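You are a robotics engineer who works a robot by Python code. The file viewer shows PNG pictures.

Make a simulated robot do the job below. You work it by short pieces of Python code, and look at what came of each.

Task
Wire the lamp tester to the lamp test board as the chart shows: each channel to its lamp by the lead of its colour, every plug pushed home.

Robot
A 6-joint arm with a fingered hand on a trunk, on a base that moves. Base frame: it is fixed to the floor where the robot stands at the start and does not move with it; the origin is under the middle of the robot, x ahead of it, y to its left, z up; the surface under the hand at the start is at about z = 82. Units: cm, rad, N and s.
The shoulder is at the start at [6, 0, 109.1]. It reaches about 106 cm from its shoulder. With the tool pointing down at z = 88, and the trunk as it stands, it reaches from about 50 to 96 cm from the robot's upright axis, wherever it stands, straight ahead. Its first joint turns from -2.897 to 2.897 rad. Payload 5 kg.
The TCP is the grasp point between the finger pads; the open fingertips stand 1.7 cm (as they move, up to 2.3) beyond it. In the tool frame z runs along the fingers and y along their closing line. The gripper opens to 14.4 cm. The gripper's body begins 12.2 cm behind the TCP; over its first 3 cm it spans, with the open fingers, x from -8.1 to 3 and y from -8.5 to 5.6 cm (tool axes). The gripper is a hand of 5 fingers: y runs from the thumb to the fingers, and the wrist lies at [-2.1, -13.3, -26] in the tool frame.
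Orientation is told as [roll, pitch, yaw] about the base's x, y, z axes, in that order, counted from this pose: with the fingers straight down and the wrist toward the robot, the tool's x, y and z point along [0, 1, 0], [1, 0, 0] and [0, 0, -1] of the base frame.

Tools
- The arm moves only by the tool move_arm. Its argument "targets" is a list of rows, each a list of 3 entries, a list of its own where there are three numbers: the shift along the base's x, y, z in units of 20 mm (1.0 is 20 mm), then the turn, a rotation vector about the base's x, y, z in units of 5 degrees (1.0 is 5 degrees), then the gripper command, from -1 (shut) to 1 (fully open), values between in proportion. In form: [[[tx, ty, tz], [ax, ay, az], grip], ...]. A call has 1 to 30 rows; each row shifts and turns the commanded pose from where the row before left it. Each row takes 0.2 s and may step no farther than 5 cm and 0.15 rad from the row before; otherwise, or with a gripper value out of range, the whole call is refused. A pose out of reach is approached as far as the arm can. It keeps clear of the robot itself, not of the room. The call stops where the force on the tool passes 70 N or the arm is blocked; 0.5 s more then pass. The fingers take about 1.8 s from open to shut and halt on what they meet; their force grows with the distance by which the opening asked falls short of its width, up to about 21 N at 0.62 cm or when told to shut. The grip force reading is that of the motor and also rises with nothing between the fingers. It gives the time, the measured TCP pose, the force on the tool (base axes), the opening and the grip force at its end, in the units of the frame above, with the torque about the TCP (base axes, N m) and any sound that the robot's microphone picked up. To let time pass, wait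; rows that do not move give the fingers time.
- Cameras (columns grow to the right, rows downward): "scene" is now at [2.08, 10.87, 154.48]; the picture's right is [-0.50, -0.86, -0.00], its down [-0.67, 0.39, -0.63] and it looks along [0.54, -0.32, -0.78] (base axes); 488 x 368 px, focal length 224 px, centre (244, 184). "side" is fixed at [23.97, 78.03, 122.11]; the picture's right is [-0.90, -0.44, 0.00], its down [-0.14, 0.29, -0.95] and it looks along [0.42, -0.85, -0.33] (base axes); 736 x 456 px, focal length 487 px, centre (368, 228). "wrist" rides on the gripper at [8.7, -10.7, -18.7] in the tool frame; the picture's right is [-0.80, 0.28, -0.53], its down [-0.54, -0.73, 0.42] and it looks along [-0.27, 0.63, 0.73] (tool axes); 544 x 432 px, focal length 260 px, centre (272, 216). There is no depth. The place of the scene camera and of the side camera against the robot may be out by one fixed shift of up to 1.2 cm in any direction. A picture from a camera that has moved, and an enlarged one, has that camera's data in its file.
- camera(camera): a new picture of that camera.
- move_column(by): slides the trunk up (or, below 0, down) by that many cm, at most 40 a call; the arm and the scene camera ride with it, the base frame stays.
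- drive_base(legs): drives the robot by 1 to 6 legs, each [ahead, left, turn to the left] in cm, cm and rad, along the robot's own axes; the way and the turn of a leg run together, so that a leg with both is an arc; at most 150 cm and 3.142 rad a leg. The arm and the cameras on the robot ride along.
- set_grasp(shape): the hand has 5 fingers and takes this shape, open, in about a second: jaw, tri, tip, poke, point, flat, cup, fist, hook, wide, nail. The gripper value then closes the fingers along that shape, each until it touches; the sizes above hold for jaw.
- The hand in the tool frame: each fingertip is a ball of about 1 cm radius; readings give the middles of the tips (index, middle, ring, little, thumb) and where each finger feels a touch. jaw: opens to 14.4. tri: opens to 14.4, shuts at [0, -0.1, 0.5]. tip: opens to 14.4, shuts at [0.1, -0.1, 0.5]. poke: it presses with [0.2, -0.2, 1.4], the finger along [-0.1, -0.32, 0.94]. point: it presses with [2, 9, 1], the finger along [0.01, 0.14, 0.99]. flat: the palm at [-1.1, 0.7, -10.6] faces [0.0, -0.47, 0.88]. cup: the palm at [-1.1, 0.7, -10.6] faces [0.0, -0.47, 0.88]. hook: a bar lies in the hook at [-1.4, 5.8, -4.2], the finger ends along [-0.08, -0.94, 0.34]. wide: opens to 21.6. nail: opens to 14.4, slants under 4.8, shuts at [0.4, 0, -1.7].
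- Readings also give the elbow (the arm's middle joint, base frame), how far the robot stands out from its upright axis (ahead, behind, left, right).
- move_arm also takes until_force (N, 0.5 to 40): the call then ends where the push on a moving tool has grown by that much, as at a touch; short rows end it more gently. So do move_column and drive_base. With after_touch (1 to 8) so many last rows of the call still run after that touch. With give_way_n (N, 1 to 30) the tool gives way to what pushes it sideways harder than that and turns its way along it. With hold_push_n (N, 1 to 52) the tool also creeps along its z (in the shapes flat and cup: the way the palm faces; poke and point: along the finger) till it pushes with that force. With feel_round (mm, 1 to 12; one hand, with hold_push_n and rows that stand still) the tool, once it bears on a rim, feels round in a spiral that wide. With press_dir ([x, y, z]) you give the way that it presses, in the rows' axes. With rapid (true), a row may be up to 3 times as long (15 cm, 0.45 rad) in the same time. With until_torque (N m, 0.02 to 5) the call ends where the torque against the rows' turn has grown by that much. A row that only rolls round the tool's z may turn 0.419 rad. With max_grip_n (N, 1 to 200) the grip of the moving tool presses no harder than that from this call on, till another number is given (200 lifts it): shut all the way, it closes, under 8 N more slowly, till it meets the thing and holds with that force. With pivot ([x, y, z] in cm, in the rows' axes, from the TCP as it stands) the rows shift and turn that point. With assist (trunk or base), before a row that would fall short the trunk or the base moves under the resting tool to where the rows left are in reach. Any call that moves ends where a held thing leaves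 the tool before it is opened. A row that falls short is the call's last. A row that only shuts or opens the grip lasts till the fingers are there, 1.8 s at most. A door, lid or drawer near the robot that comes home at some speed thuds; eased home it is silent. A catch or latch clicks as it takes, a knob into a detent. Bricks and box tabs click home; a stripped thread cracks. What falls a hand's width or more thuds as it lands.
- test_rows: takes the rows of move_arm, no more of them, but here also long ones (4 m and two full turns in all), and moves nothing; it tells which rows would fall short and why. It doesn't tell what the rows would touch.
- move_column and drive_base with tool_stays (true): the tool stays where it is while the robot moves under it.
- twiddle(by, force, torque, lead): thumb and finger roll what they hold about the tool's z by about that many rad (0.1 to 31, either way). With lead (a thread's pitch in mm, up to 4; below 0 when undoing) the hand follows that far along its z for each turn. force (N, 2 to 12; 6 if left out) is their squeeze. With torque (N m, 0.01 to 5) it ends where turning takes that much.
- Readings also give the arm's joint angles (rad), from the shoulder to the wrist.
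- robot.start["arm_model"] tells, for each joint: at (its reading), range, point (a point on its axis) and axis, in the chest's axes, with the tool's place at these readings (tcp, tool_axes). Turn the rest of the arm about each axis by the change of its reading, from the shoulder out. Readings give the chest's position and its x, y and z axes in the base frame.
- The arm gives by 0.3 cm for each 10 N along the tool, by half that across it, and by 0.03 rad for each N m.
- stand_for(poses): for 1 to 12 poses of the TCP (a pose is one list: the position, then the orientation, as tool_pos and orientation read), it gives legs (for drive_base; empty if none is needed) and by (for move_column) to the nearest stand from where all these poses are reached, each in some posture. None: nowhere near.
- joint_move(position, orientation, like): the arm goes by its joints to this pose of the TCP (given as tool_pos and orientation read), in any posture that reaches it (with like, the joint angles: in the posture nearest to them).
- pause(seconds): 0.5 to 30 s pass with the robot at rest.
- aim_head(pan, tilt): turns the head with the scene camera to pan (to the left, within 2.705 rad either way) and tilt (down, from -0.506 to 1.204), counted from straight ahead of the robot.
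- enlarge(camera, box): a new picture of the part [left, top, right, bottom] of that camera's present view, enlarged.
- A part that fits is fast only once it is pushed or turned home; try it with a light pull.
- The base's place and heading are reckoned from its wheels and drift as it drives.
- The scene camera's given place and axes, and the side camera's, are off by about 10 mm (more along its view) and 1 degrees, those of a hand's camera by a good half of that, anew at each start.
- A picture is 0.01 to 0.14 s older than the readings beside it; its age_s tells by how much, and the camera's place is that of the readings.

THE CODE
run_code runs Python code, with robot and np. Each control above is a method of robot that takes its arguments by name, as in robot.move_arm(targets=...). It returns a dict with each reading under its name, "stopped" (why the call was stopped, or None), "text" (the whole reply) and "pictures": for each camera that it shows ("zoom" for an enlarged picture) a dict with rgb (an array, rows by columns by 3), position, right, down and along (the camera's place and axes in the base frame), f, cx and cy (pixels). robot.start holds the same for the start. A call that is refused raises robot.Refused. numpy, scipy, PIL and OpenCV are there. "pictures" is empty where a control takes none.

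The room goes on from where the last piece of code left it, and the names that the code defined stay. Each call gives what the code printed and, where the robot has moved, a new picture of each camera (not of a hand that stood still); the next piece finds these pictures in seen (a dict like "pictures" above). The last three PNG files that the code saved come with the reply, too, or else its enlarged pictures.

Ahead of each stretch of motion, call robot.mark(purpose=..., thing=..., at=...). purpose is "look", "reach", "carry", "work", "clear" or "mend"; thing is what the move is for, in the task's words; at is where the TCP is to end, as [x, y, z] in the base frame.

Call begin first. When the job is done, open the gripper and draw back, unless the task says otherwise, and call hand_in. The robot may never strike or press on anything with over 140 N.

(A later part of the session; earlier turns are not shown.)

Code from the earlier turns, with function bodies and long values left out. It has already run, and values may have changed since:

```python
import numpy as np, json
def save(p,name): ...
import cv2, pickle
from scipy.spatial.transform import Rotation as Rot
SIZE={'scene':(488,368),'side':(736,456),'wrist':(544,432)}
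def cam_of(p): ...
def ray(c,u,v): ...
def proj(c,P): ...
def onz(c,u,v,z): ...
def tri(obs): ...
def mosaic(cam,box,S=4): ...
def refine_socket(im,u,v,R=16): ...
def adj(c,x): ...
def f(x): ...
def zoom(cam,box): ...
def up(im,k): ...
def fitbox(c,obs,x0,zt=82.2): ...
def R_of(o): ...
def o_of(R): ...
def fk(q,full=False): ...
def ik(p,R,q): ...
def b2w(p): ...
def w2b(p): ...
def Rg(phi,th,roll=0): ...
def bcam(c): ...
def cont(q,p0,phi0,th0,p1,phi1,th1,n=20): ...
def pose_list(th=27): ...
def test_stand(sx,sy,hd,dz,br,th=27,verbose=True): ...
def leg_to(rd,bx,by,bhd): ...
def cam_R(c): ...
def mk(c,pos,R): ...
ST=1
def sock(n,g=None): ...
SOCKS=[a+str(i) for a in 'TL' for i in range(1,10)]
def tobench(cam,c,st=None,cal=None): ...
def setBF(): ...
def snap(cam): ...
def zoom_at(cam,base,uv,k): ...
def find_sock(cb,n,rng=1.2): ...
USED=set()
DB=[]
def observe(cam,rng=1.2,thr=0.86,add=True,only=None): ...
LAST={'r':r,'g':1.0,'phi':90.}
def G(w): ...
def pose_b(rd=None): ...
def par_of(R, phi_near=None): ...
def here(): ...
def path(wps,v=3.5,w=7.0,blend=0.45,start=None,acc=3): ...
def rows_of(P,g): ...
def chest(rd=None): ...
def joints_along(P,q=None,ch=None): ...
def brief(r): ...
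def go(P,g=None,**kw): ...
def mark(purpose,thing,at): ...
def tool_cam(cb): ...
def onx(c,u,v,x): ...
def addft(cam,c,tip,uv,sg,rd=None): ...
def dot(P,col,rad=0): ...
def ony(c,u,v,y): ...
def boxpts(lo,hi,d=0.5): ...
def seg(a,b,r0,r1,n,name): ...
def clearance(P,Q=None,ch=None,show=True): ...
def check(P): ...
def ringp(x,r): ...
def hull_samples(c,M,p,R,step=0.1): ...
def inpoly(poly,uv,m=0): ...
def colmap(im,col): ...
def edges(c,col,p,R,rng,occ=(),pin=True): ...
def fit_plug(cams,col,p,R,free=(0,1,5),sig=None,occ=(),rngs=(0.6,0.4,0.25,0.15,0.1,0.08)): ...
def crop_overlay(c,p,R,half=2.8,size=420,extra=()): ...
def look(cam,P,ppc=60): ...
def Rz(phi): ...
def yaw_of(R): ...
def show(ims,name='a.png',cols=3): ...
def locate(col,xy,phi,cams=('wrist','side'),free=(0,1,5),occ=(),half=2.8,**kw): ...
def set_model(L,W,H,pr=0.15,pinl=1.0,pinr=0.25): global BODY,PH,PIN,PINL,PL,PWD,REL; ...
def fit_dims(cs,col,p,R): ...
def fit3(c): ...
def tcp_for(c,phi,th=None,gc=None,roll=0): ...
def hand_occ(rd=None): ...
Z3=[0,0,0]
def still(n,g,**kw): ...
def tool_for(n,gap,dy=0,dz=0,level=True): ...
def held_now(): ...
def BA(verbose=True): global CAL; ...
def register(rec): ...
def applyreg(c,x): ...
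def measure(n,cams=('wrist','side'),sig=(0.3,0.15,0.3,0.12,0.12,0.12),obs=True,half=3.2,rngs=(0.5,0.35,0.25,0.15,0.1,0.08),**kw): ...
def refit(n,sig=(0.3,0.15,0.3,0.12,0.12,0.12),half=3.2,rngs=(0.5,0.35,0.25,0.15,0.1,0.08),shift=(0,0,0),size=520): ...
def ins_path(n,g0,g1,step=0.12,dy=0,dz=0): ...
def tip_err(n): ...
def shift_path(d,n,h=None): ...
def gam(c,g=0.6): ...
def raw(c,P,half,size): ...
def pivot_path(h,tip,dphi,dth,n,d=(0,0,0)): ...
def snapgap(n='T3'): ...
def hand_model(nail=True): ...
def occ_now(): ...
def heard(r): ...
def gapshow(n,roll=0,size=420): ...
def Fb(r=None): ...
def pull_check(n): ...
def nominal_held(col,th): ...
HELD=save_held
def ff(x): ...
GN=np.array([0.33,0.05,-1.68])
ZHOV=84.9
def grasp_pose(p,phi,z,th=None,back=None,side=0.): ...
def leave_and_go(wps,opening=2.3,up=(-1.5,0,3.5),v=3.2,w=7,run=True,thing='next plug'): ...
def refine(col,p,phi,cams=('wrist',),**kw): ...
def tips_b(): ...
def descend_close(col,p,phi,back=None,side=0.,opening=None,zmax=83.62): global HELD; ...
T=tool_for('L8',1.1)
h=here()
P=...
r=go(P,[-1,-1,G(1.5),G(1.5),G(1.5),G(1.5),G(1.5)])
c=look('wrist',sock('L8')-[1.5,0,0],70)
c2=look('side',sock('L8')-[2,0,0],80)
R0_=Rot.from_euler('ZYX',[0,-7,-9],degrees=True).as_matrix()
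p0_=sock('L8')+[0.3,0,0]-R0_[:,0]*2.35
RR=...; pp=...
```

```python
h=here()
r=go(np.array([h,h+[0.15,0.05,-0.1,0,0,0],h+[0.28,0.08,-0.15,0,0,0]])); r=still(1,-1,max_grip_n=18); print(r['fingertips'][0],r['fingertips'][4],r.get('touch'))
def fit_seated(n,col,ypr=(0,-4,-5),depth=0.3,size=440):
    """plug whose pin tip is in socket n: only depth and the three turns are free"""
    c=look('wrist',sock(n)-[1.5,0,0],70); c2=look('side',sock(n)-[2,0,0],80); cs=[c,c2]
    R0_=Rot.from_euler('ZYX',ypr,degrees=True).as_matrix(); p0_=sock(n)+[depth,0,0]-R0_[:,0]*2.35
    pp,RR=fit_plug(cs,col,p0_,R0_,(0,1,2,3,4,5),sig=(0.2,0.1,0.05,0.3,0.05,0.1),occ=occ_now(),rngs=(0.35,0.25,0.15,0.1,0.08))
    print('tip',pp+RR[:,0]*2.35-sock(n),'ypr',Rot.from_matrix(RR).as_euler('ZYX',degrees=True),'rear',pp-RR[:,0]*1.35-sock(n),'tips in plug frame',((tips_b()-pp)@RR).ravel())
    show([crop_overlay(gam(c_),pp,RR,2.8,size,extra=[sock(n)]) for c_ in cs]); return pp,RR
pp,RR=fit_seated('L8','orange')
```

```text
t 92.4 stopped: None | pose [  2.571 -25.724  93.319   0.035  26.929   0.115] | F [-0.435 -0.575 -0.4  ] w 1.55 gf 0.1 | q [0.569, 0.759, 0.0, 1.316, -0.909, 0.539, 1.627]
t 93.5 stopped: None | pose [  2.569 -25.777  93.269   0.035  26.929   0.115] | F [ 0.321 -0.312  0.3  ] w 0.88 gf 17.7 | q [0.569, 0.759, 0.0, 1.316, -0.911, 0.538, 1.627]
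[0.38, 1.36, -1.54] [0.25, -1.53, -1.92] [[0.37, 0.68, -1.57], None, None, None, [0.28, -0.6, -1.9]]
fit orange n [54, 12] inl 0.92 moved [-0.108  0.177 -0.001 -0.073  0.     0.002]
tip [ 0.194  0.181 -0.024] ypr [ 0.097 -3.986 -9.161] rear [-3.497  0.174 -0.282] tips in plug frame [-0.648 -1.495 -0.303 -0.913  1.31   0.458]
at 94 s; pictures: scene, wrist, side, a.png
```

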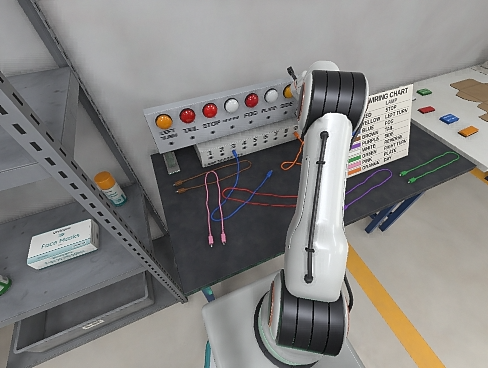

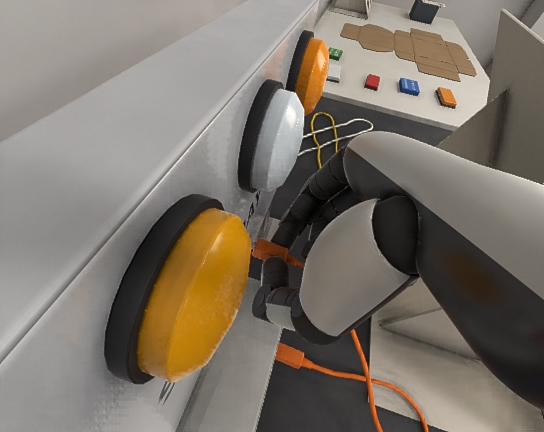

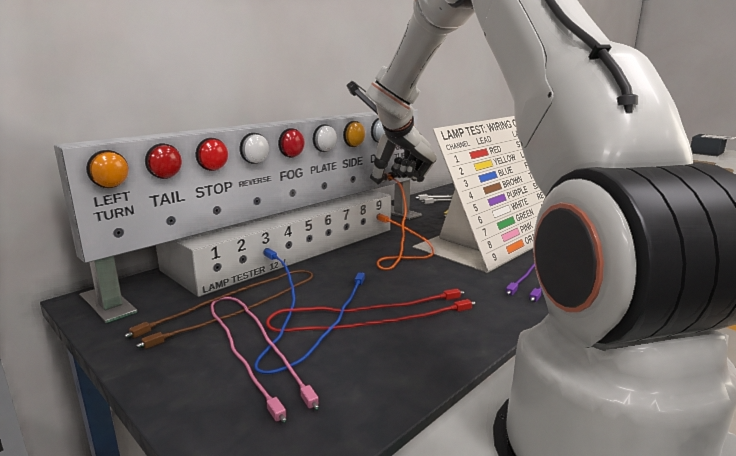

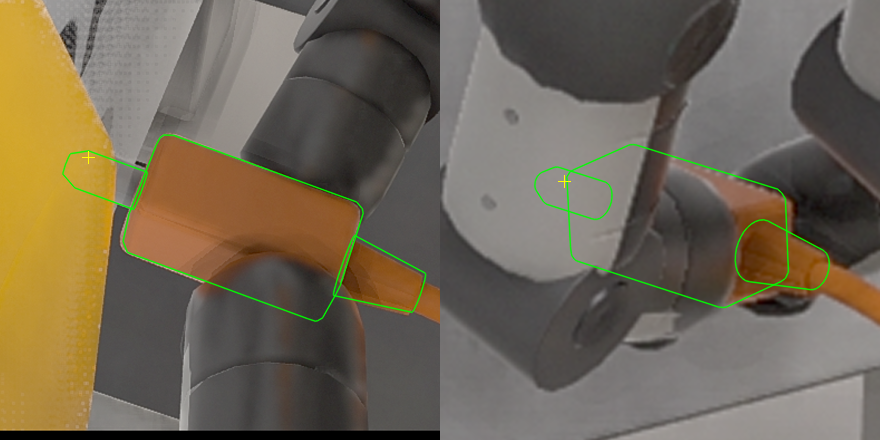

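```python
def push_home(n,d=1.9,dy=0,dz=0,grip=18,roll=0):
    mark('work',HELD['col']+' lead plug home',here()+[1.2,0,0,0,0,0])
    h=here(); k=7; P=np.array([h+[d*i/k,dy*min(1,i/3),dz*min(1,i/3),0,0,0] for i in range(k+1)])
    r=go(P,until_force=23,max_grip_n=grip); s=bool(heard(r)); print(heard(r),r['fingertips'][0],r['fingertips'][4],r.get('touch'))
    show(gapshow(n,roll,380)); return s
s=push_home('L8',dz=0.15)
```

```text
t 95.4 stopped: None | pose [  4.178 -25.745  93.239   0.035  26.872   0.115] | F [-8.999  1.202  0.1  ] w 0.44 gf 17.8 | q [0.557, 0.803, 0.0, 1.239, -0.885, 0.578, 1.581]
['heard: snap'] [0.61, 1.01, -1.85] [0.18, -1.28, -1.71] [[0.66, 0.57, -1.72], None, None, None, [0.49, -0.56, -1.51]]
at 95 s; pictures: scene, wrist, side, a.png
```

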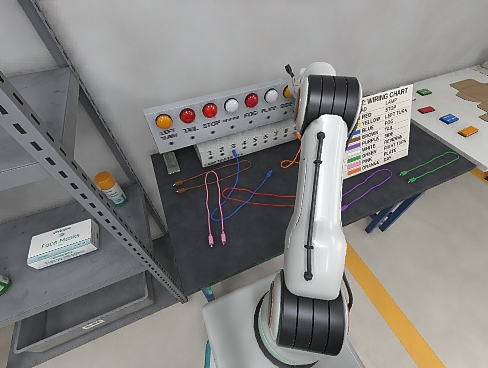

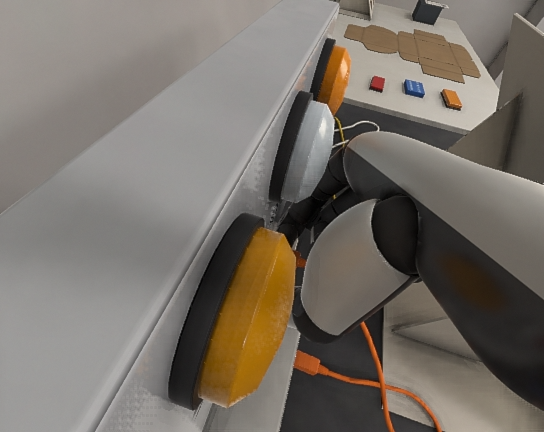

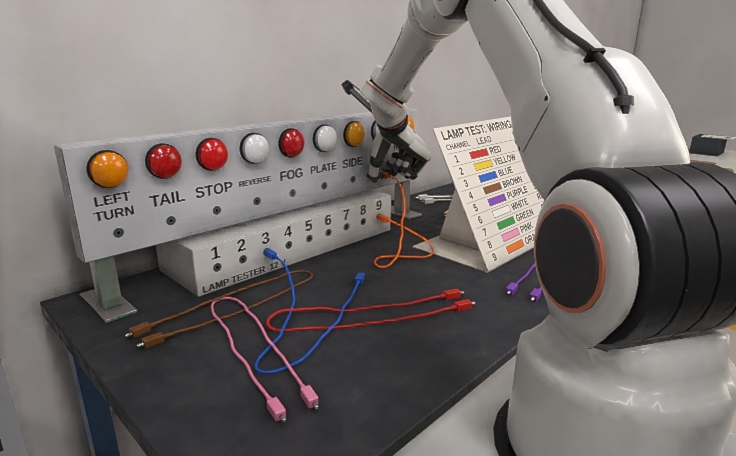

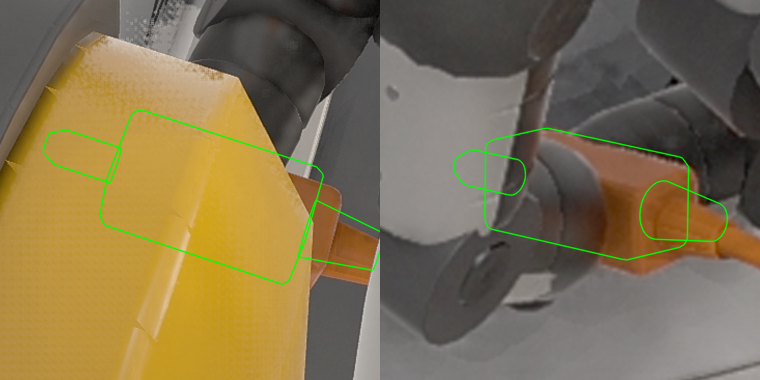

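```python
def pull_check(n):
    d=(max(-Fb()[0],0)+3.5)/17.
    mark('work',HELD['col']+' lead plug in its socket',here()-[d,0,0,0,0,0])
    r=go(shift_path([-d,0,0],3))
    if Fb()[0]<2 and not r['stopped']: r=go(shift_path([-(3.5-Fb()[0])/15,0,0],1))
    print('pull',Fb(),heard(r),r['fingertips'][0],r['fingertips'][4]); USED.add(n); return r
pull_check('L8'); ims=gapshow('L8',size=360)
WIDE=(0.9,0.6,0.4,0.25,0.15,0.1,0.08)
pr1,phr1,i2=locate('red',(-31.5,-6.4),-114,cams=('side',),rngs=WIDE)
pr2,phr2,i3=locate('red',(-35,-4.4),-111,cams=('side',),rngs=WIDE)
pbr1,phbr1,i4=locate('brown',(-5,36.6),94,cams=('side',),rngs=WIDE)
pbr2,phbr2,i5=locate('brown',(-9.15,36.5),86,cams=('side',),rngs=WIDE)
show(ims+[cv2.resize(i,(360,360)) for i in i2+i3],cols=4)
```

```text
t 96.3 stopped: None | pose [  4.029 -25.713  93.219   0.321  26.757   0.   ] | F [ 3.109 -0.715 -0.8  ] w 0.36 gf 18.4 | q [0.559, 0.791, 0.0, 1.258, -0.892, 0.567, 1.588]
pull [ 3.109 -0.715 -0.8  ] [] [0.62, 0.98, -1.72] [0.4, -1.21, -1.79]
fit red n [77] inl 0.9 moved [ 0.08   0.241 -0.008]
  -> [-31.313  -6.571  82.6  ] -114.5
fit red n [77] inl 0.88 moved [ 0.121  0.069 -0.023]
  -> [-34.979  -4.538  82.6  ] -112.3
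fit brown n [88] inl 0.95 moved [ 0.101 -0.093  0.044]
  -> [-4.914 36.708 82.6  ] 96.5
fit brown n [90] inl 0.98 moved [0.047 0.032 0.009]
  -> [-9.179 36.549 82.6  ] 86.5
at 96 s; pictures: scene, wrist, side, a.png
```

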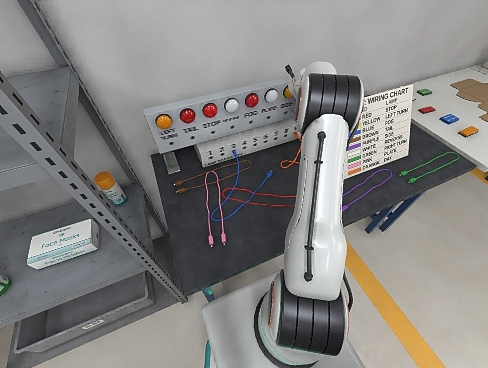

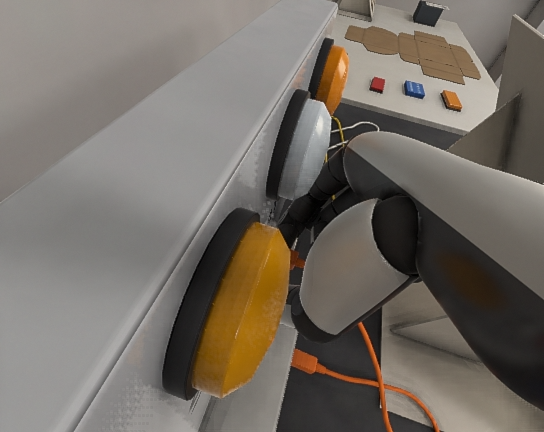

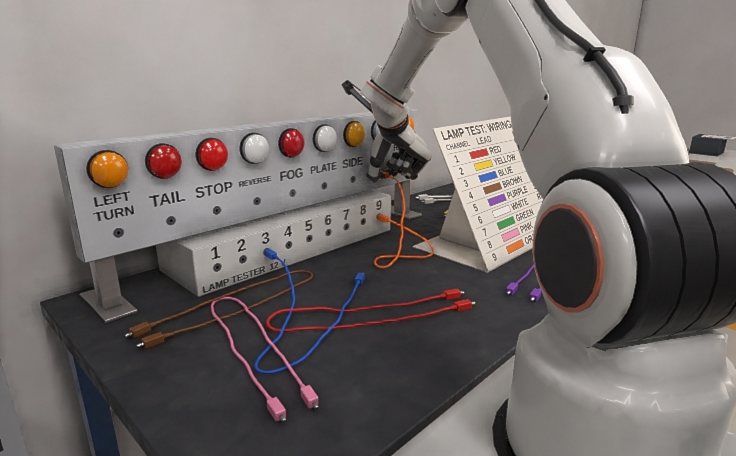

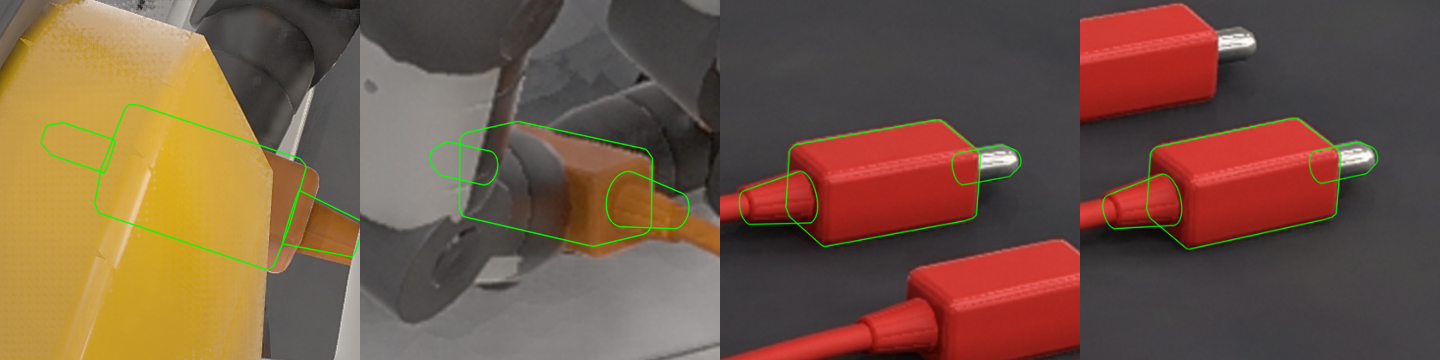

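```python
TH=28
g1=grasp_pose(pr1,phr1,ZHOV,back=2.0)
h=here()
wps=[(-1.5,-12,98,-3,27),(-18,-2,95,-60,TH),g1+[0,0,3.5,0,0,0],g1]
P=leave_and_go(wps,up=(-2,0.5,2.5),run=False)
g0=grasp_pose(pr1,phr1,83.3); print(joints_along([g0],joints_along(P)[0][-1]))
show([np.zeros((8,8,3),np.uint8)])
```

```text
rows 27 ik err 0.0 min|q6| 0.57 max dq 0.13 q end [ 0.367  0.727  0.     1.673 -0.893  1.773  2.99 ]
clear: [(0.2, 'indextip', 'board', 3), (0.2, 'thumbtip', 'board', 3), (0.4, 'thumb', 'board', 2), (0.6, 'index', 'board', 2), (0.9, 'palm', 'lamps', 3), (1.7, 'thumb', 'lamps', 3), (1.8, 'thumbtip', 'table', 27), (1.9, 'indextip', 'table', 27), (2.3, 'index', 'lamps', 3)]
(array([[ 0.388,  0.756,  0.   ,  1.671, -0.89 ,  1.732,  3.002]]), array([0.046]))
at 96 s; pictures: a.png
```

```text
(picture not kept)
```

```python
TH=27; phg=-110.5
g1=grasp_pose(pr1,phr1,ZHOV,back=2.0); g1=np.r_[tcp_for((pr1+Rz(phr1)@[-2.0,0,0])*[1,1,0]+[0,0,ZHOV],phg,TH,GN),phg,TH,0]
wps=[(-1.5,-12,98,-3,27),(-18,-2,95,-60,TH),g1+[0,0,3.5,0,0,0],g1]
r=leave_and_go(wps,opening=2.0,up=(-2,0.5,2.5),thing='red lead plug')
pr1,phr1,ims=refine('red',pr1,phr1)
def verify(n,col,size=360):
    c2=look('side',sock(n)-[1.5,0,0],80)
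    pp,RR=fit_plug([c2],col,sock(n)-[1.36,0,0],np.eye(3),(0,3,4,5),sig=(0.3,0.2,0.03,0.03),rngs=(0.3,0.2,0.1,0.08))
    print(n,'front face gap',round(float(-(pp+RR[:,0]*1.36-sock(n))[0]),2))
    return crop_overlay(gam(c2),sock(n)-[1.36,0,0],np.eye(3),2.6,size)
show([cv2.resize(ims[0],(360,360)),verify('L8','orange'),verify('T9','orange'),verify('T3','blue')],cols=4)
```

```text
rows 27 ik err 0.0 min|q6| 0.57 max dq 0.13 q end [ 0.356  0.704  0.     1.709 -0.901  1.732  2.964]
clear: [(0.2, 'indextip', 'board', 3), (0.2, 'thumbtip', 'board', 3), (0.4, 'thumb', 'board', 2), (0.6, 'index', 'board', 2), (0.9, 'palm', 'lamps', 3), (1.7, 'thumb', 'lamps', 3), (1.8, 'thumbtip', 'table', 27), (1.9, 'indextip', 'table', 27), (2.3, 'index', 'lamps', 3)]
t 103.5 stopped: None | pose [ -30.959   -5.249   83.429 -110.614   27.158   -0.   ] | F [-0.793  0.147 -0.2  ] w 2.11 gf 0.0 | q [0.358, 0.696, 0.0, 1.716, -0.906, 1.737, 2.964]
fit red n [73] inl 0.95 moved [-0.014 -0.133 -0.015]
  -> [-31.428  -6.504  82.6  ] -115.3
fit orange n [47] inl 0.69 moved [-0.241  0.069 -0.044 -0.239]
L8 front face gap 0.28
Traceback (most recent call last):
  File "code60", line 12, in <module>
    show([cv2.resize(ims[0],(360,360)),verify('L8','orange'),verify('T9','orange'),verify('T3','blue')],cols=4)
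                                                             ~~~~~~^^^^^^^^^^^^^^^
  File "code60", line 9, in verify
    pp,RR=fit_plug([c2],col,sock(n)-[1.36,0,0],np.eye(3),(0,3,4,5),sig=(0.3,0.2,0.03,0.03),rngs=(0.3,0.2,0.1,0.08))
          ~~~~~~~~^^^^^^^^^^^^^^^^^^^^^^^^^^^^^^^^^^^^^^^^^^^^^^^^^^^^^^^^^^^^^^^^^^^^^^^^^^^^^^^^^^^^^^^^^^^^^^^^^
  File "code21", line 104, in fit_plug
    s=least_squares(f,x,loss='cauchy',f_scale=max(1,rng/0.15)); x=s.x
  File "code21", line 103, in f
    return np.r_[np.concatenate(r),(x/np.array(sig) if sig is not None else [])]
                 ~~~~~~~~~~~~~~^^^
ValueError: need at least one array to concatenate
at 103 s; pictures: scene, wrist, side, 468_zoom.png, 470_zoom.png, 472_zoom.png
```

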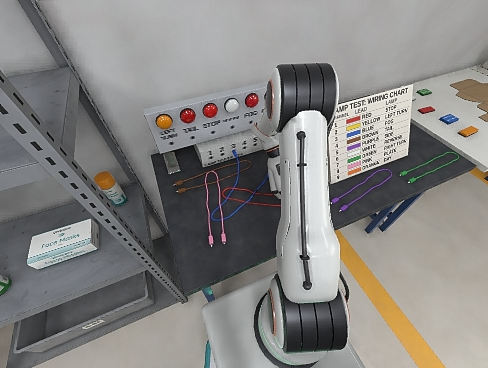

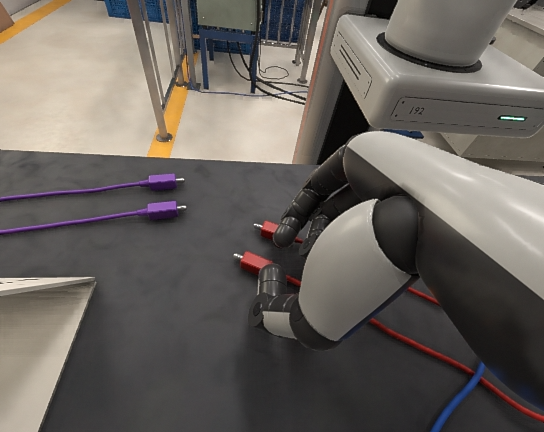

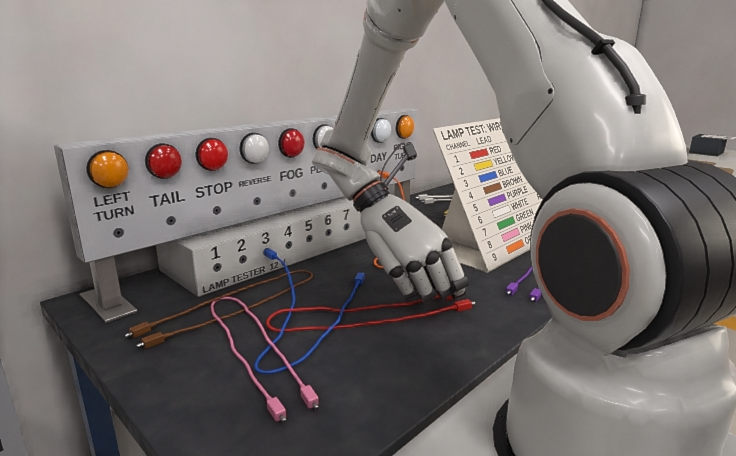

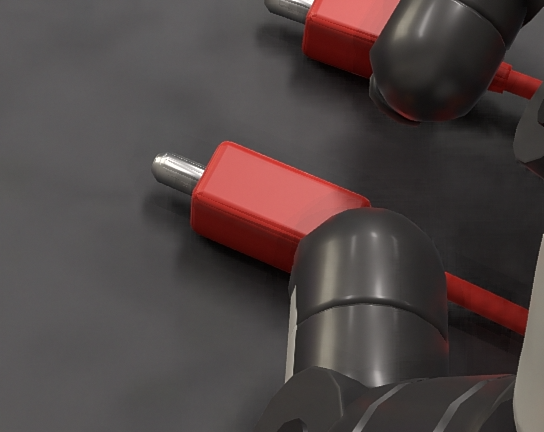

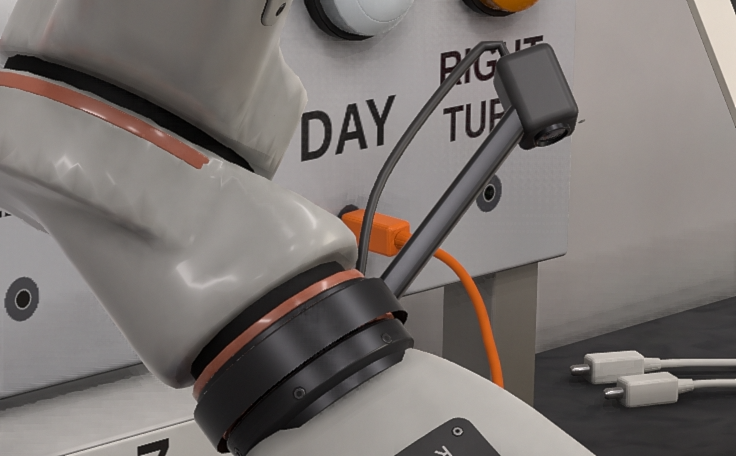

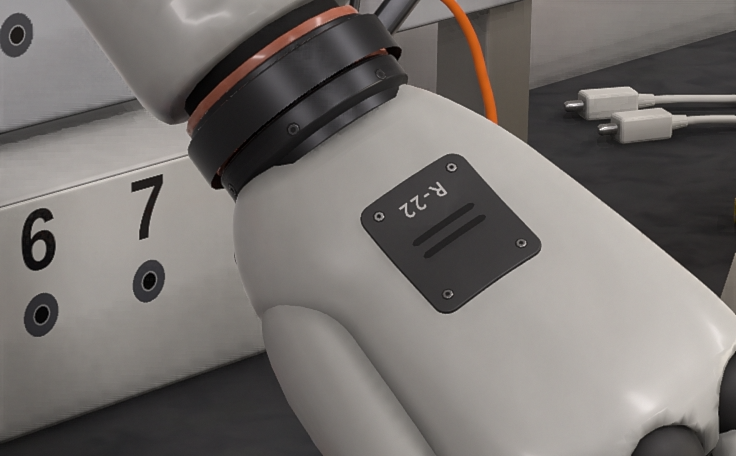

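```python
def gpose(p,phi,z,back,phg=None,side=0.,roll=0):
    phg=phi if phg is None else phg; c=np.array(p)+Rz(phi)@[-back,side,0]
    return np.r_[tcp_for([c[0],c[1],z],phg,TH,GN,roll),phg,TH,roll]
def descend(col,p,phi,back=0.75,slide=0.,phg=None,side=0.,opening=1.6):
    g=gpose(p,phi,83.38,back,phg,side); mark('reach',col+' lead plug',g); h=here()
    if slide: wps=[gpose(p,phi,83.5,back+slide,phg,side),g]
    else: mid=g.copy(); mid[2]=h[2]-0.55*(h[2]-g[2]); wps=[mid,g]
    r=go(path(wps,v=0.5,w=2,acc=2,blend=0.25),G(opening),until_force=6)
    t=tips_b(); print('tips z',t[:,2],'behind centre',((np.array(p)-t.mean(0))@Rz(phi))[:2],'touch',r.get('touch'))
    return t[:,2].mean()<83.62 and not r['stopped']
def close(col,p,phi,press=7,grip=13):
    global HELD
    g0=LAST['g']; r=robot.move_arm(targets=[[Z3,Z3,g0]]*3+[[Z3,Z3,-1]]*2,hold_push_n=press,press_dir=[0,0,-1],max_grip_n=grip); LAST['r']=r; LAST['g']=-1; brief(r)
    t=tips_b(); print('tips z',t[:,2],r['fingertips'][0],r['fingertips'][4],'touch',r.get('touch'))
    c1=look('wrist',p,65)
    pp,RR=fit_plug([c1],col,np.r_[p[:2],82.62],Rz(phi),(0,1,3,5),sig=(0.3,0.3,0.1,0.15),occ=occ_now())
    pt,R=pose_b(); HELD={'pc':R.T@(pp-pt),'Rc':R.T@RR,'col':col}; print('pc',HELD['pc'],'ypr in hand',Rot.from_matrix(Rg(0,TH)@HELD['Rc']).as_euler('ZYX',degrees=True),'grip behind centre',round(float((pp-t.mean(0))@RR[:,0]),2))
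    show([crop_overlay(c1,pp,RR,3,400)])
    return 0.55<r['gripper_width']<1.2
if descend('red',pr1,phr1,slide=1.5,phg=phg): print(close('red',pr1,phr1))
else: show([raw(look('wrist',pr1,45),pr1,5,500)])
```

```text
t 105.1 stopped: stopped in row 6: the force on the tool changed by as much as was asked; the commanded pose now lies on the row's line, as far along as the tool got | pose [ -30.649   -5.045   82.129 -110.557   27.101   -0.   ] | F [ 1.006  0.457 -0.2  ] w 1.48 gf 0.0 | q [0.356, 0.728, 0.0, 1.703, -0.894, 1.712, 2.979]
tips z [83.619 83.859] behind centre [ 2.087 -0.116] touch [[0.53, 3.71, -1.12], None, None, None, None]
at 105 s; pictures: scene, wrist, side, a.png
```

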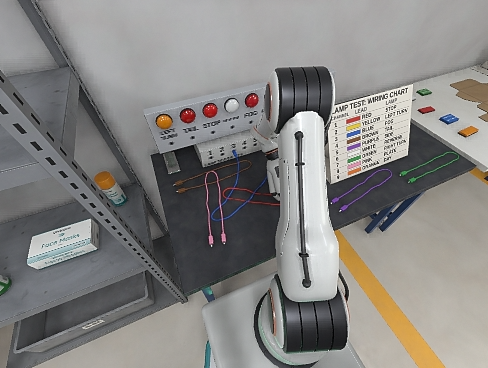

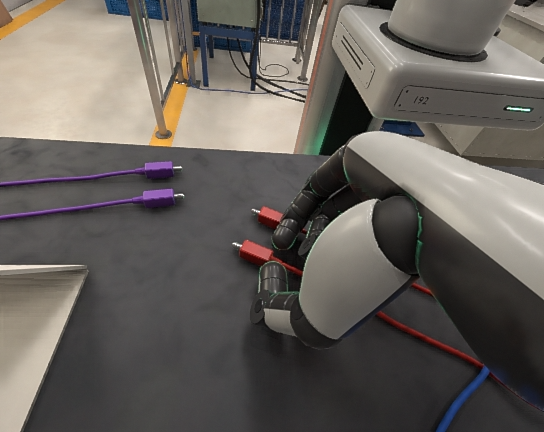

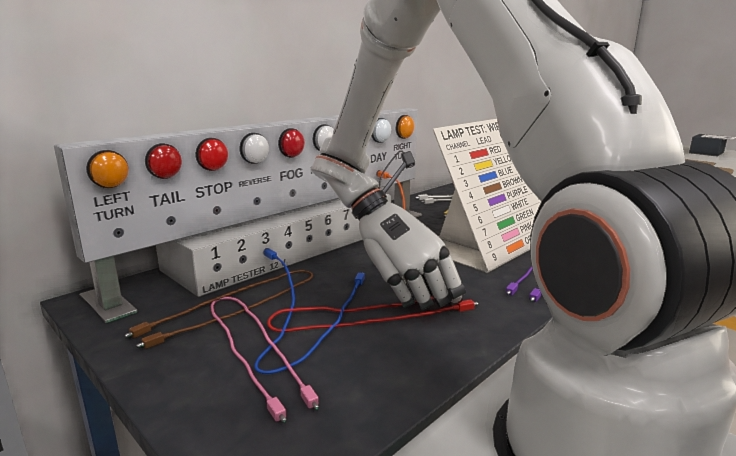

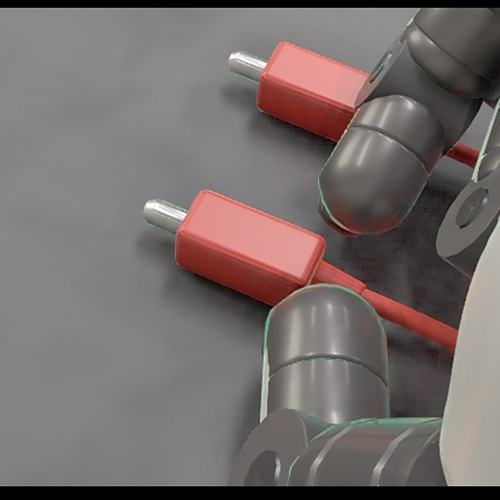

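```python
P=path([gpose(pr1,phr1,83.5,2.9,phg,0.15),gpose(pr1,phr1,83.42,2.7,phg,0.15),gpose(pr1,phr1,83.42,0.75,phg,0.1)],v=0.45,w=2,acc=2,blend=0.25)
r=go(P,until_force=6); t=tips_b(); print('tips z',t[:,2],'behind centre',((pr1-t.mean(0))@Rz(phr1))[:2],'touch',r.get('touch'))
show([raw(look('wrist',pr1,45),pr1,5,500)])
```

```text
t 107.4 stopped: None | pose [ -31.111   -6.361   81.639 -110.671   27.101   -0.286] | F [1.124 1.028 3.7  ] w 1.64 gf 0.0 | q [0.38, 0.738, 0.0, 1.698, -0.904, 1.7, 2.972]
tips z [83.205 83.404] behind centre [ 0.683 -0.321] touch [[-0.15, 4.59, -2.31], None, None, None, None]
at 108 s; pictures: scene, wrist, side, a.png
```

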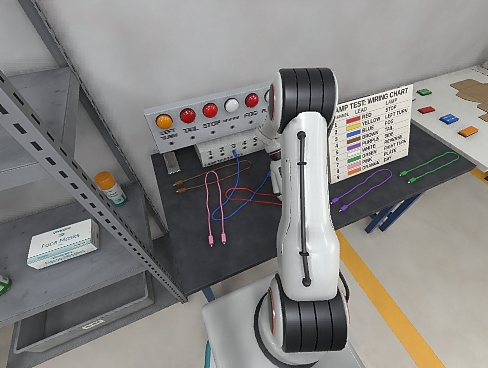

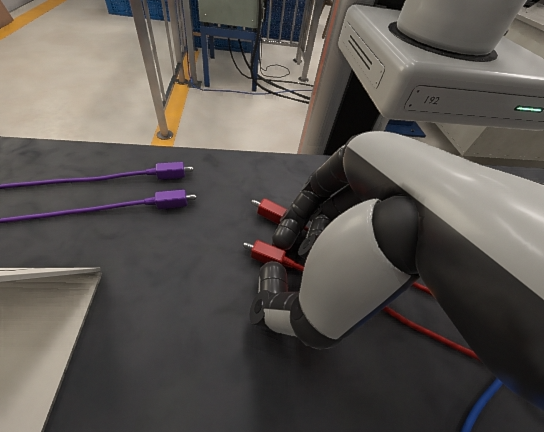

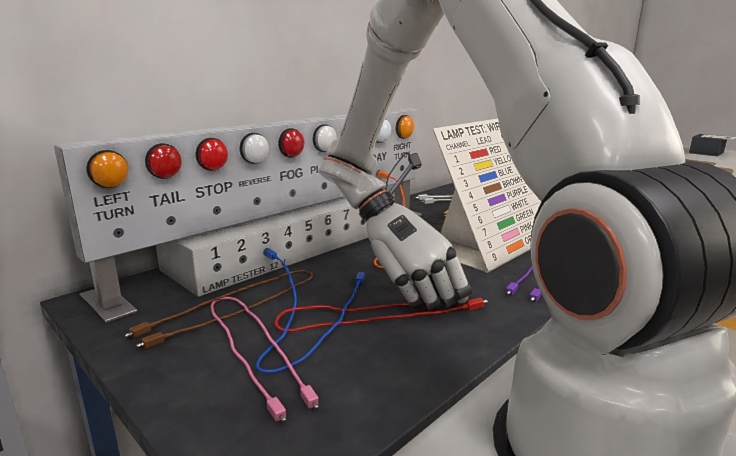

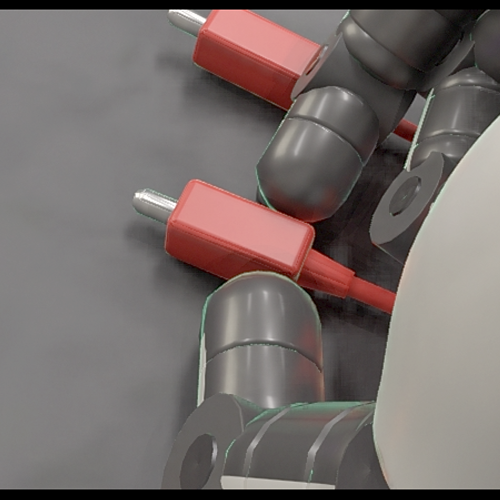

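```python
print(close('red',pr1,phr1))
T=tool_for('T1',1.2); h=here()
P=path([h+[0,0,4,0,0,0],(-20,8,92,-50,TH),(-8,20,88,-5,TH),T],v=3,w=7); Q=check(P)
clearance([tool_for('T1',-1.7)],joints_along([tool_for('T1',-1.7)],Q[-1])[0]);
```

```text
t 109.9 stopped: None | pose [ -30.939   -6.428   81.359 -110.557   26.986    0.229] | F [ 0.797 -0.463  8.2  ] w 1.01 gf 13.1 | q [0.38, 0.742, 0.0, 1.7, -0.899, 1.686, 2.981]
tips z [83.113 83.23 ] [0.54, 1.43, -1.7] [0.4, -1.53, -1.89] touch [[0.31, 0.83, -1.38], None, None, None, [0.07, -1.05, -1.35]]
fit red n [69] inl 0.96 moved [ 0.419  0.172 -0.024  0.056]
pc [ 1.173  0.29  -0.819] ypr in hand [-1.528  0.018 -1.581] grip behind centre 1.08
True
rows 20 ik err 0.0 min|q6| 0.92 max dq 0.08 q end [-0.235  0.531  0.     1.964 -1.458  0.919  2.669]
clear: [(-0.1, 'thumbtip', 'table', 0), (0.0, 'indextip', 'table', 0), (0.5, 'thumb', 'table', 0), (0.9, 'index', 'table', 0), (1.2, 'curled', 'table', 0), (3.6, 'indextip', 'tester', 20), (3.7, 'thumbtip', 'tester', 20), (3.9, 'palm', 'table', 0), (4.0, 'index', 'tester', 20)]
clear: [(0.7, 'indextip', 'tester', 0), (0.8, 'thumbtip', 'tester', 0), (1.1, 'index', 'tester', 0), (1.2, 'thumb', 'tester', 0), (2.8, 'camera', 'lamps', 0), (3.1, 'curled', 'tester', 0), (3.7, 'thumbtip', 'table', 0), (3.8, 'indextip', 'table', 0)]
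at 110 s; pictures: scene, wrist, side, a.png
```

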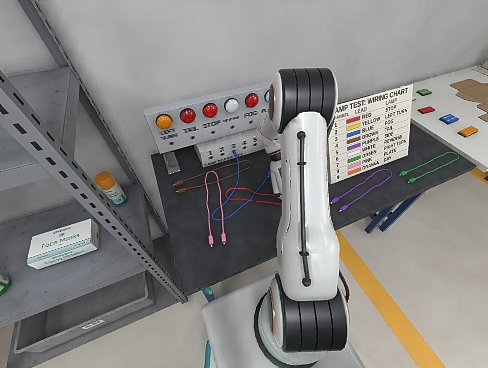

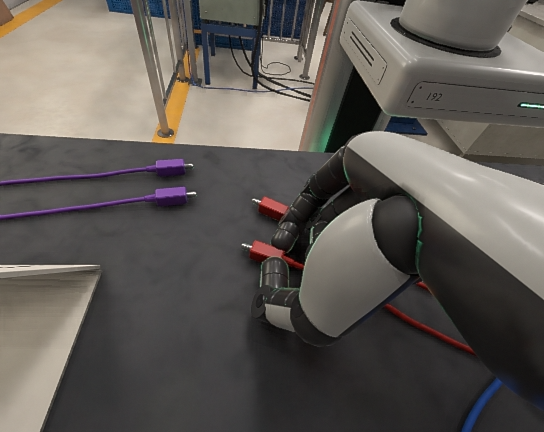

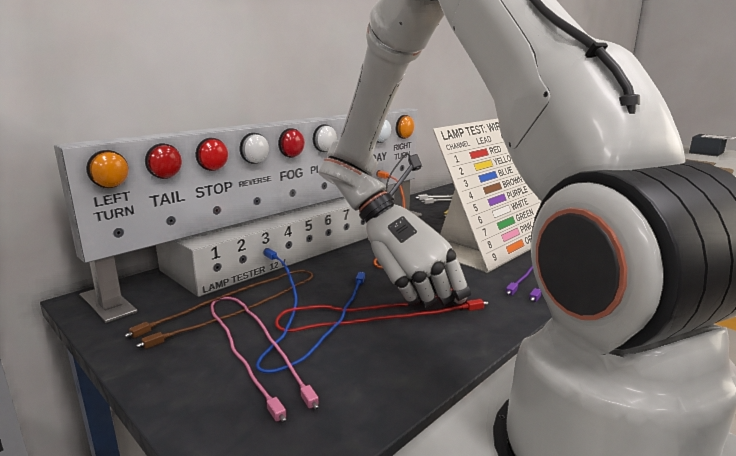

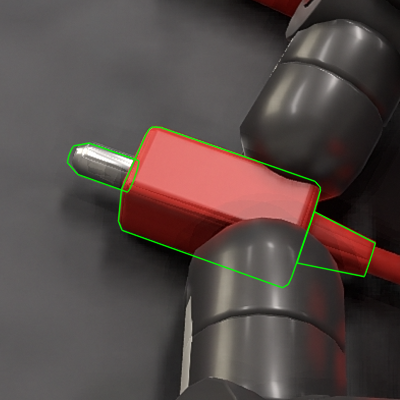

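```python
def observe(cam,rng=1.2,thr=0.86,add=True,only=None,graze=0.09):
    base=snap(cam); cb=tobench(cam,base); W,H=SIZE[cam]; tiles=[]; o={}
    for n in (only or SOCKS):
        if n in USED: continue
        P=sock(n); dist=(P-cb['position'])@cb['along']
        if dist<3: continue
        v=cb['position']-P
        if -v[0]/np.linalg.norm(v)<graze: continue
        uv=proj(cb,P); m=(1.0)*cb['f']/dist
        if not(m<uv[0]<W-m and m<uv[1]<H-m): continue
        T=None
        for t in tiles:
            u=proj(t,P); mm=(rng+1.2)*t['f']/dist
            if mm<u[0]<W-mm and mm<u[1]<H-mm: T=t;break
        if T is None:
            k=float(np.clip(40*dist/cb['f'],1.5,6))
            T=tobench(cam,zoom_at(cam,base,uv,k)); tiles.append(T)
        g=-v[0]/np.linalg.norm(v)
        u,sc=find_sock(T,n,min(2.5,max(rng,0.25/g)))
        if sc>thr: o[n]=((u-[T['cx'],T['cy']])/T['f']*base['f']+[base['cx'],base['cy']])
    rec={'cam':cam,'st':ST,'c':{k:v for k,v in base.items() if k!='rgb'},'o':o}
    if add and o: DB.append(rec)
    print(cam,'sees',list(o))
    return rec
mark('carry','red lead plug to channel 1',T)
r=go(P,-1,max_grip_n=14); print(r['fingertips'][0],r['fingertips'][4],r.get('touch'))
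if not r['stopped']: measure('T1',size=420)
```

```text
t 114.9 stopped: None | pose [-4.383 21.058 84.909  1.811 26.986  0.115] | F [-0.184 -0.382 -0.7  ] w 0.88 gf 6.3 | q [-0.232, 0.529, 0.0, 1.967, -1.461, 0.913, 2.67]
[0.26, 1.42, -1.64] [0.42, -1.65, -1.78] [[0.34, 0.51, -1.59], None, None, None, [0.42, -0.7, -1.81]]
wrist sees ['T1', 'T2', 'T4', 'T5', 'T6', 'T7', 'T8', 'L2', 'L3', 'L4', 'L5', 'L6']
reg [0.064 0.006 0.043 0.002 0.001 0.   ]
fit red n [69, 28] inl 0.92 moved [-0.004  0.239 -0.166 -0.063  0.06  -0.006]
tip - socket [-1.36   0.223 -0.543] yaw,pitch(down),roll [-0.253  3.453 -5.072] pc [ 1.097  0.055 -0.665]
at 115 s; pictures: scene, wrist, side, a.png
```

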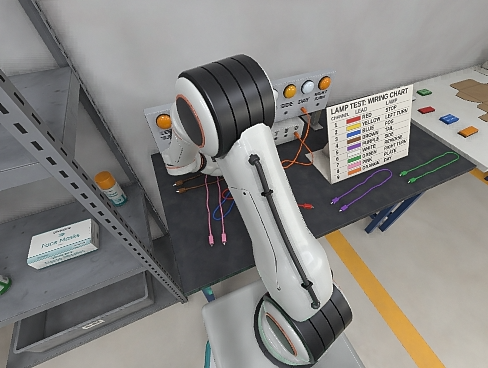

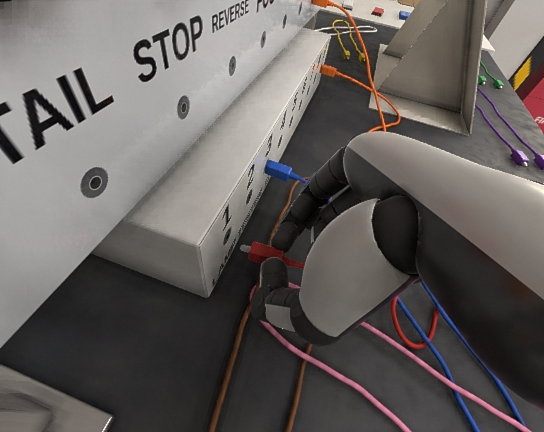

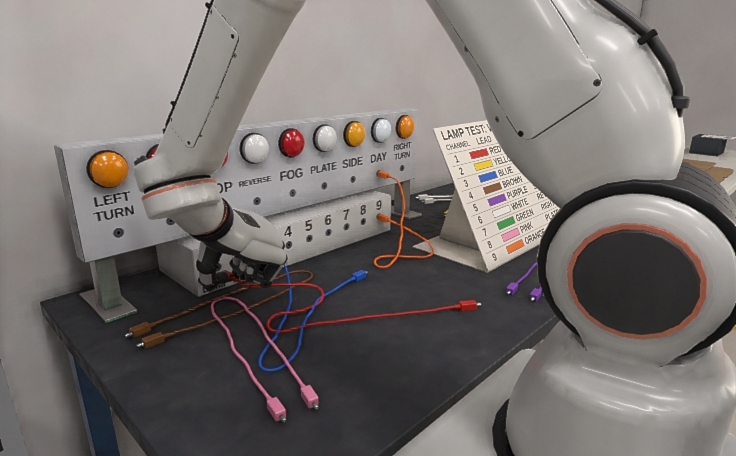

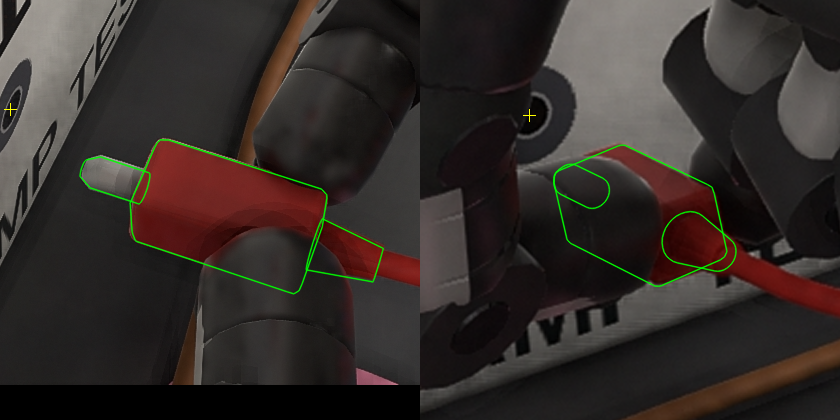

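```python
DB.append(LAST['rec'])
def seat(n,grip=None,g0=0.4,g1=-0.6,f=4):
    P=ins_path(n,g0,g1,step=0.15); mark('work',HELD['col']+' lead plug into its socket',tool_for(n,-1))
    kw={} if grip is None else {'max_grip_n':grip}
    r=go(P,until_force=f,**kw); print('tip by arm',tip_err(n),r['fingertips'][0],r['fingertips'][4],r.get('touch'))
    return measure(n,obs=True,rngs=(0.2,0.15,0.1,0.08,0.08),sig=(0.15,0.1,0.1,0.08,0.08,0.08),half=2.8,size=400)
e=seat('T1',grip=18)
```

```text
t 118.1 stopped: stopped in row 10: the force on the tool changed by as much as was asked; the commanded pose now lies on the row's line, as far along as the tool got | pose [-2.597 20.643 85.299  1.925 30.195 -0.229] | F [ 0.387 -0.501 -0.2  ] w 0.83 gf 15.9 | q [-0.222, 0.546, 0.0, 1.953, -1.531, 0.897, 2.754]
tip by arm [ 0.368 -0.181  0.015] [0.26, 1.42, -1.64] [0.36, -1.48, -1.76] [[0.31, 0.6, -1.37], None, None, None, [0.21, -0.67, -1.54]]
wrist sees ['T2', 'T4', 'T5', 'T6', 'T7', 'T8', 'L2', 'L3', 'L4', 'L5', 'L6', 'L7']
reg [ 0.104  0.039  0.058  0.     0.    -0.   ]
fit red n [61, 27] inl 0.89 moved [-0.095  0.05  -0.043  0.013  0.047  0.017]
tip - socket [ 0.27  -0.105 -0.145] yaw,pitch(down),roll [ 0.589  3.002 -4.547] pc [ 0.993  0.006 -0.671]
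at 118 s; pictures: scene, wrist, side, a.png
```

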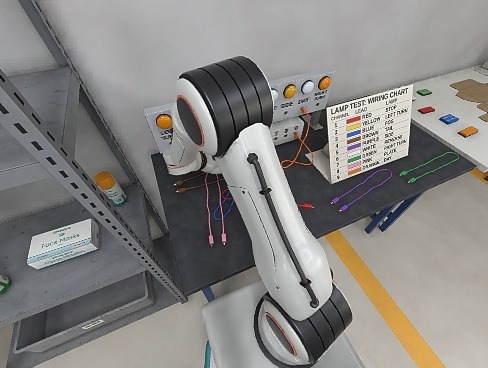

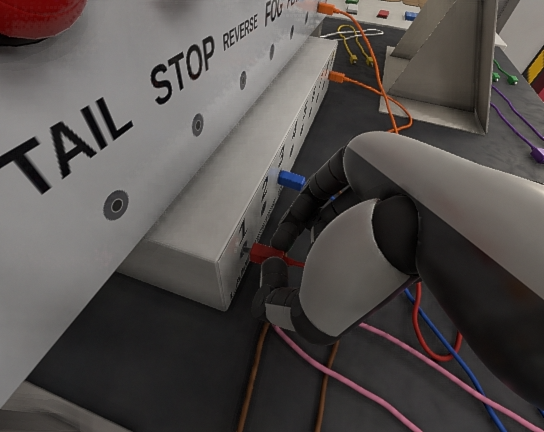

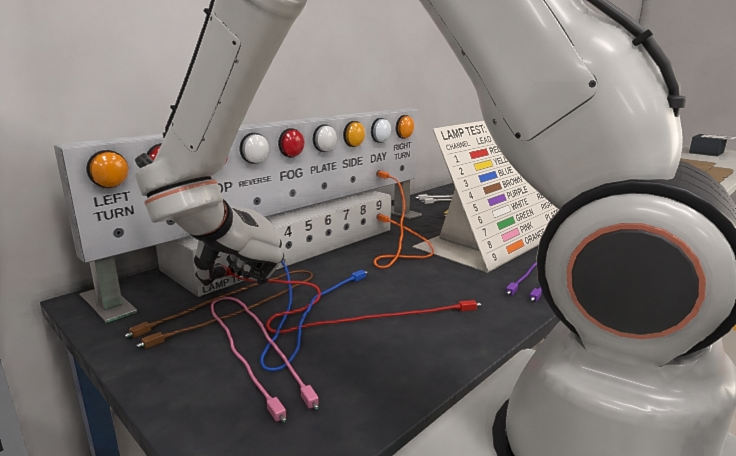

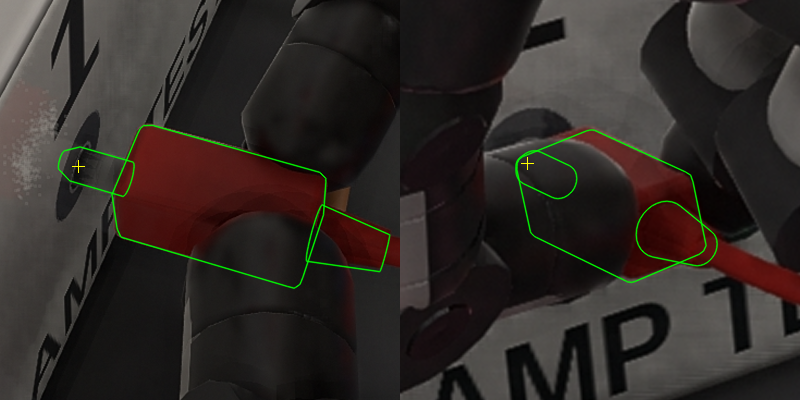

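```python
s=push_home('T1',d=2.0,dy=0.12,dz=-0.22)
if s and LAST['r']['gripper_width']>0.3: pull_check('T1'); show(gapshow('T1',size=380))
```

```text
t 119.9 stopped: None | pose [-0.897 20.781 84.829  1.811 30.08  -0.172] | F [-8.265 -1.508 -1.9  ] w 0.58 gf 18.2 | q [-0.216, 0.588, 0.0, 1.892, -1.513, 0.901, 2.724]
['heard: snap'] [0.46, 1.23, -1.6] [0.24, -1.46, -1.77] [[0.62, 0.67, -1.06], None, None, None, [0.49, -0.66, -1.14]]
t 120.9 stopped: None | pose [-1.137 20.952 84.869  1.925 30.08  -0.172] | F [ 5.057 -2.048 -2.7  ] w 0.44 gf 17.8 | q [-0.22, 0.579, 0.0, 1.904, -1.517, 0.901, 2.73]
pull [ 5.057 -2.048 -2.7  ] [] [0.46, 1.23, -1.6] [0.6, -1.36, -1.83]
at 121 s; pictures: scene, wrist, side, a.png
```

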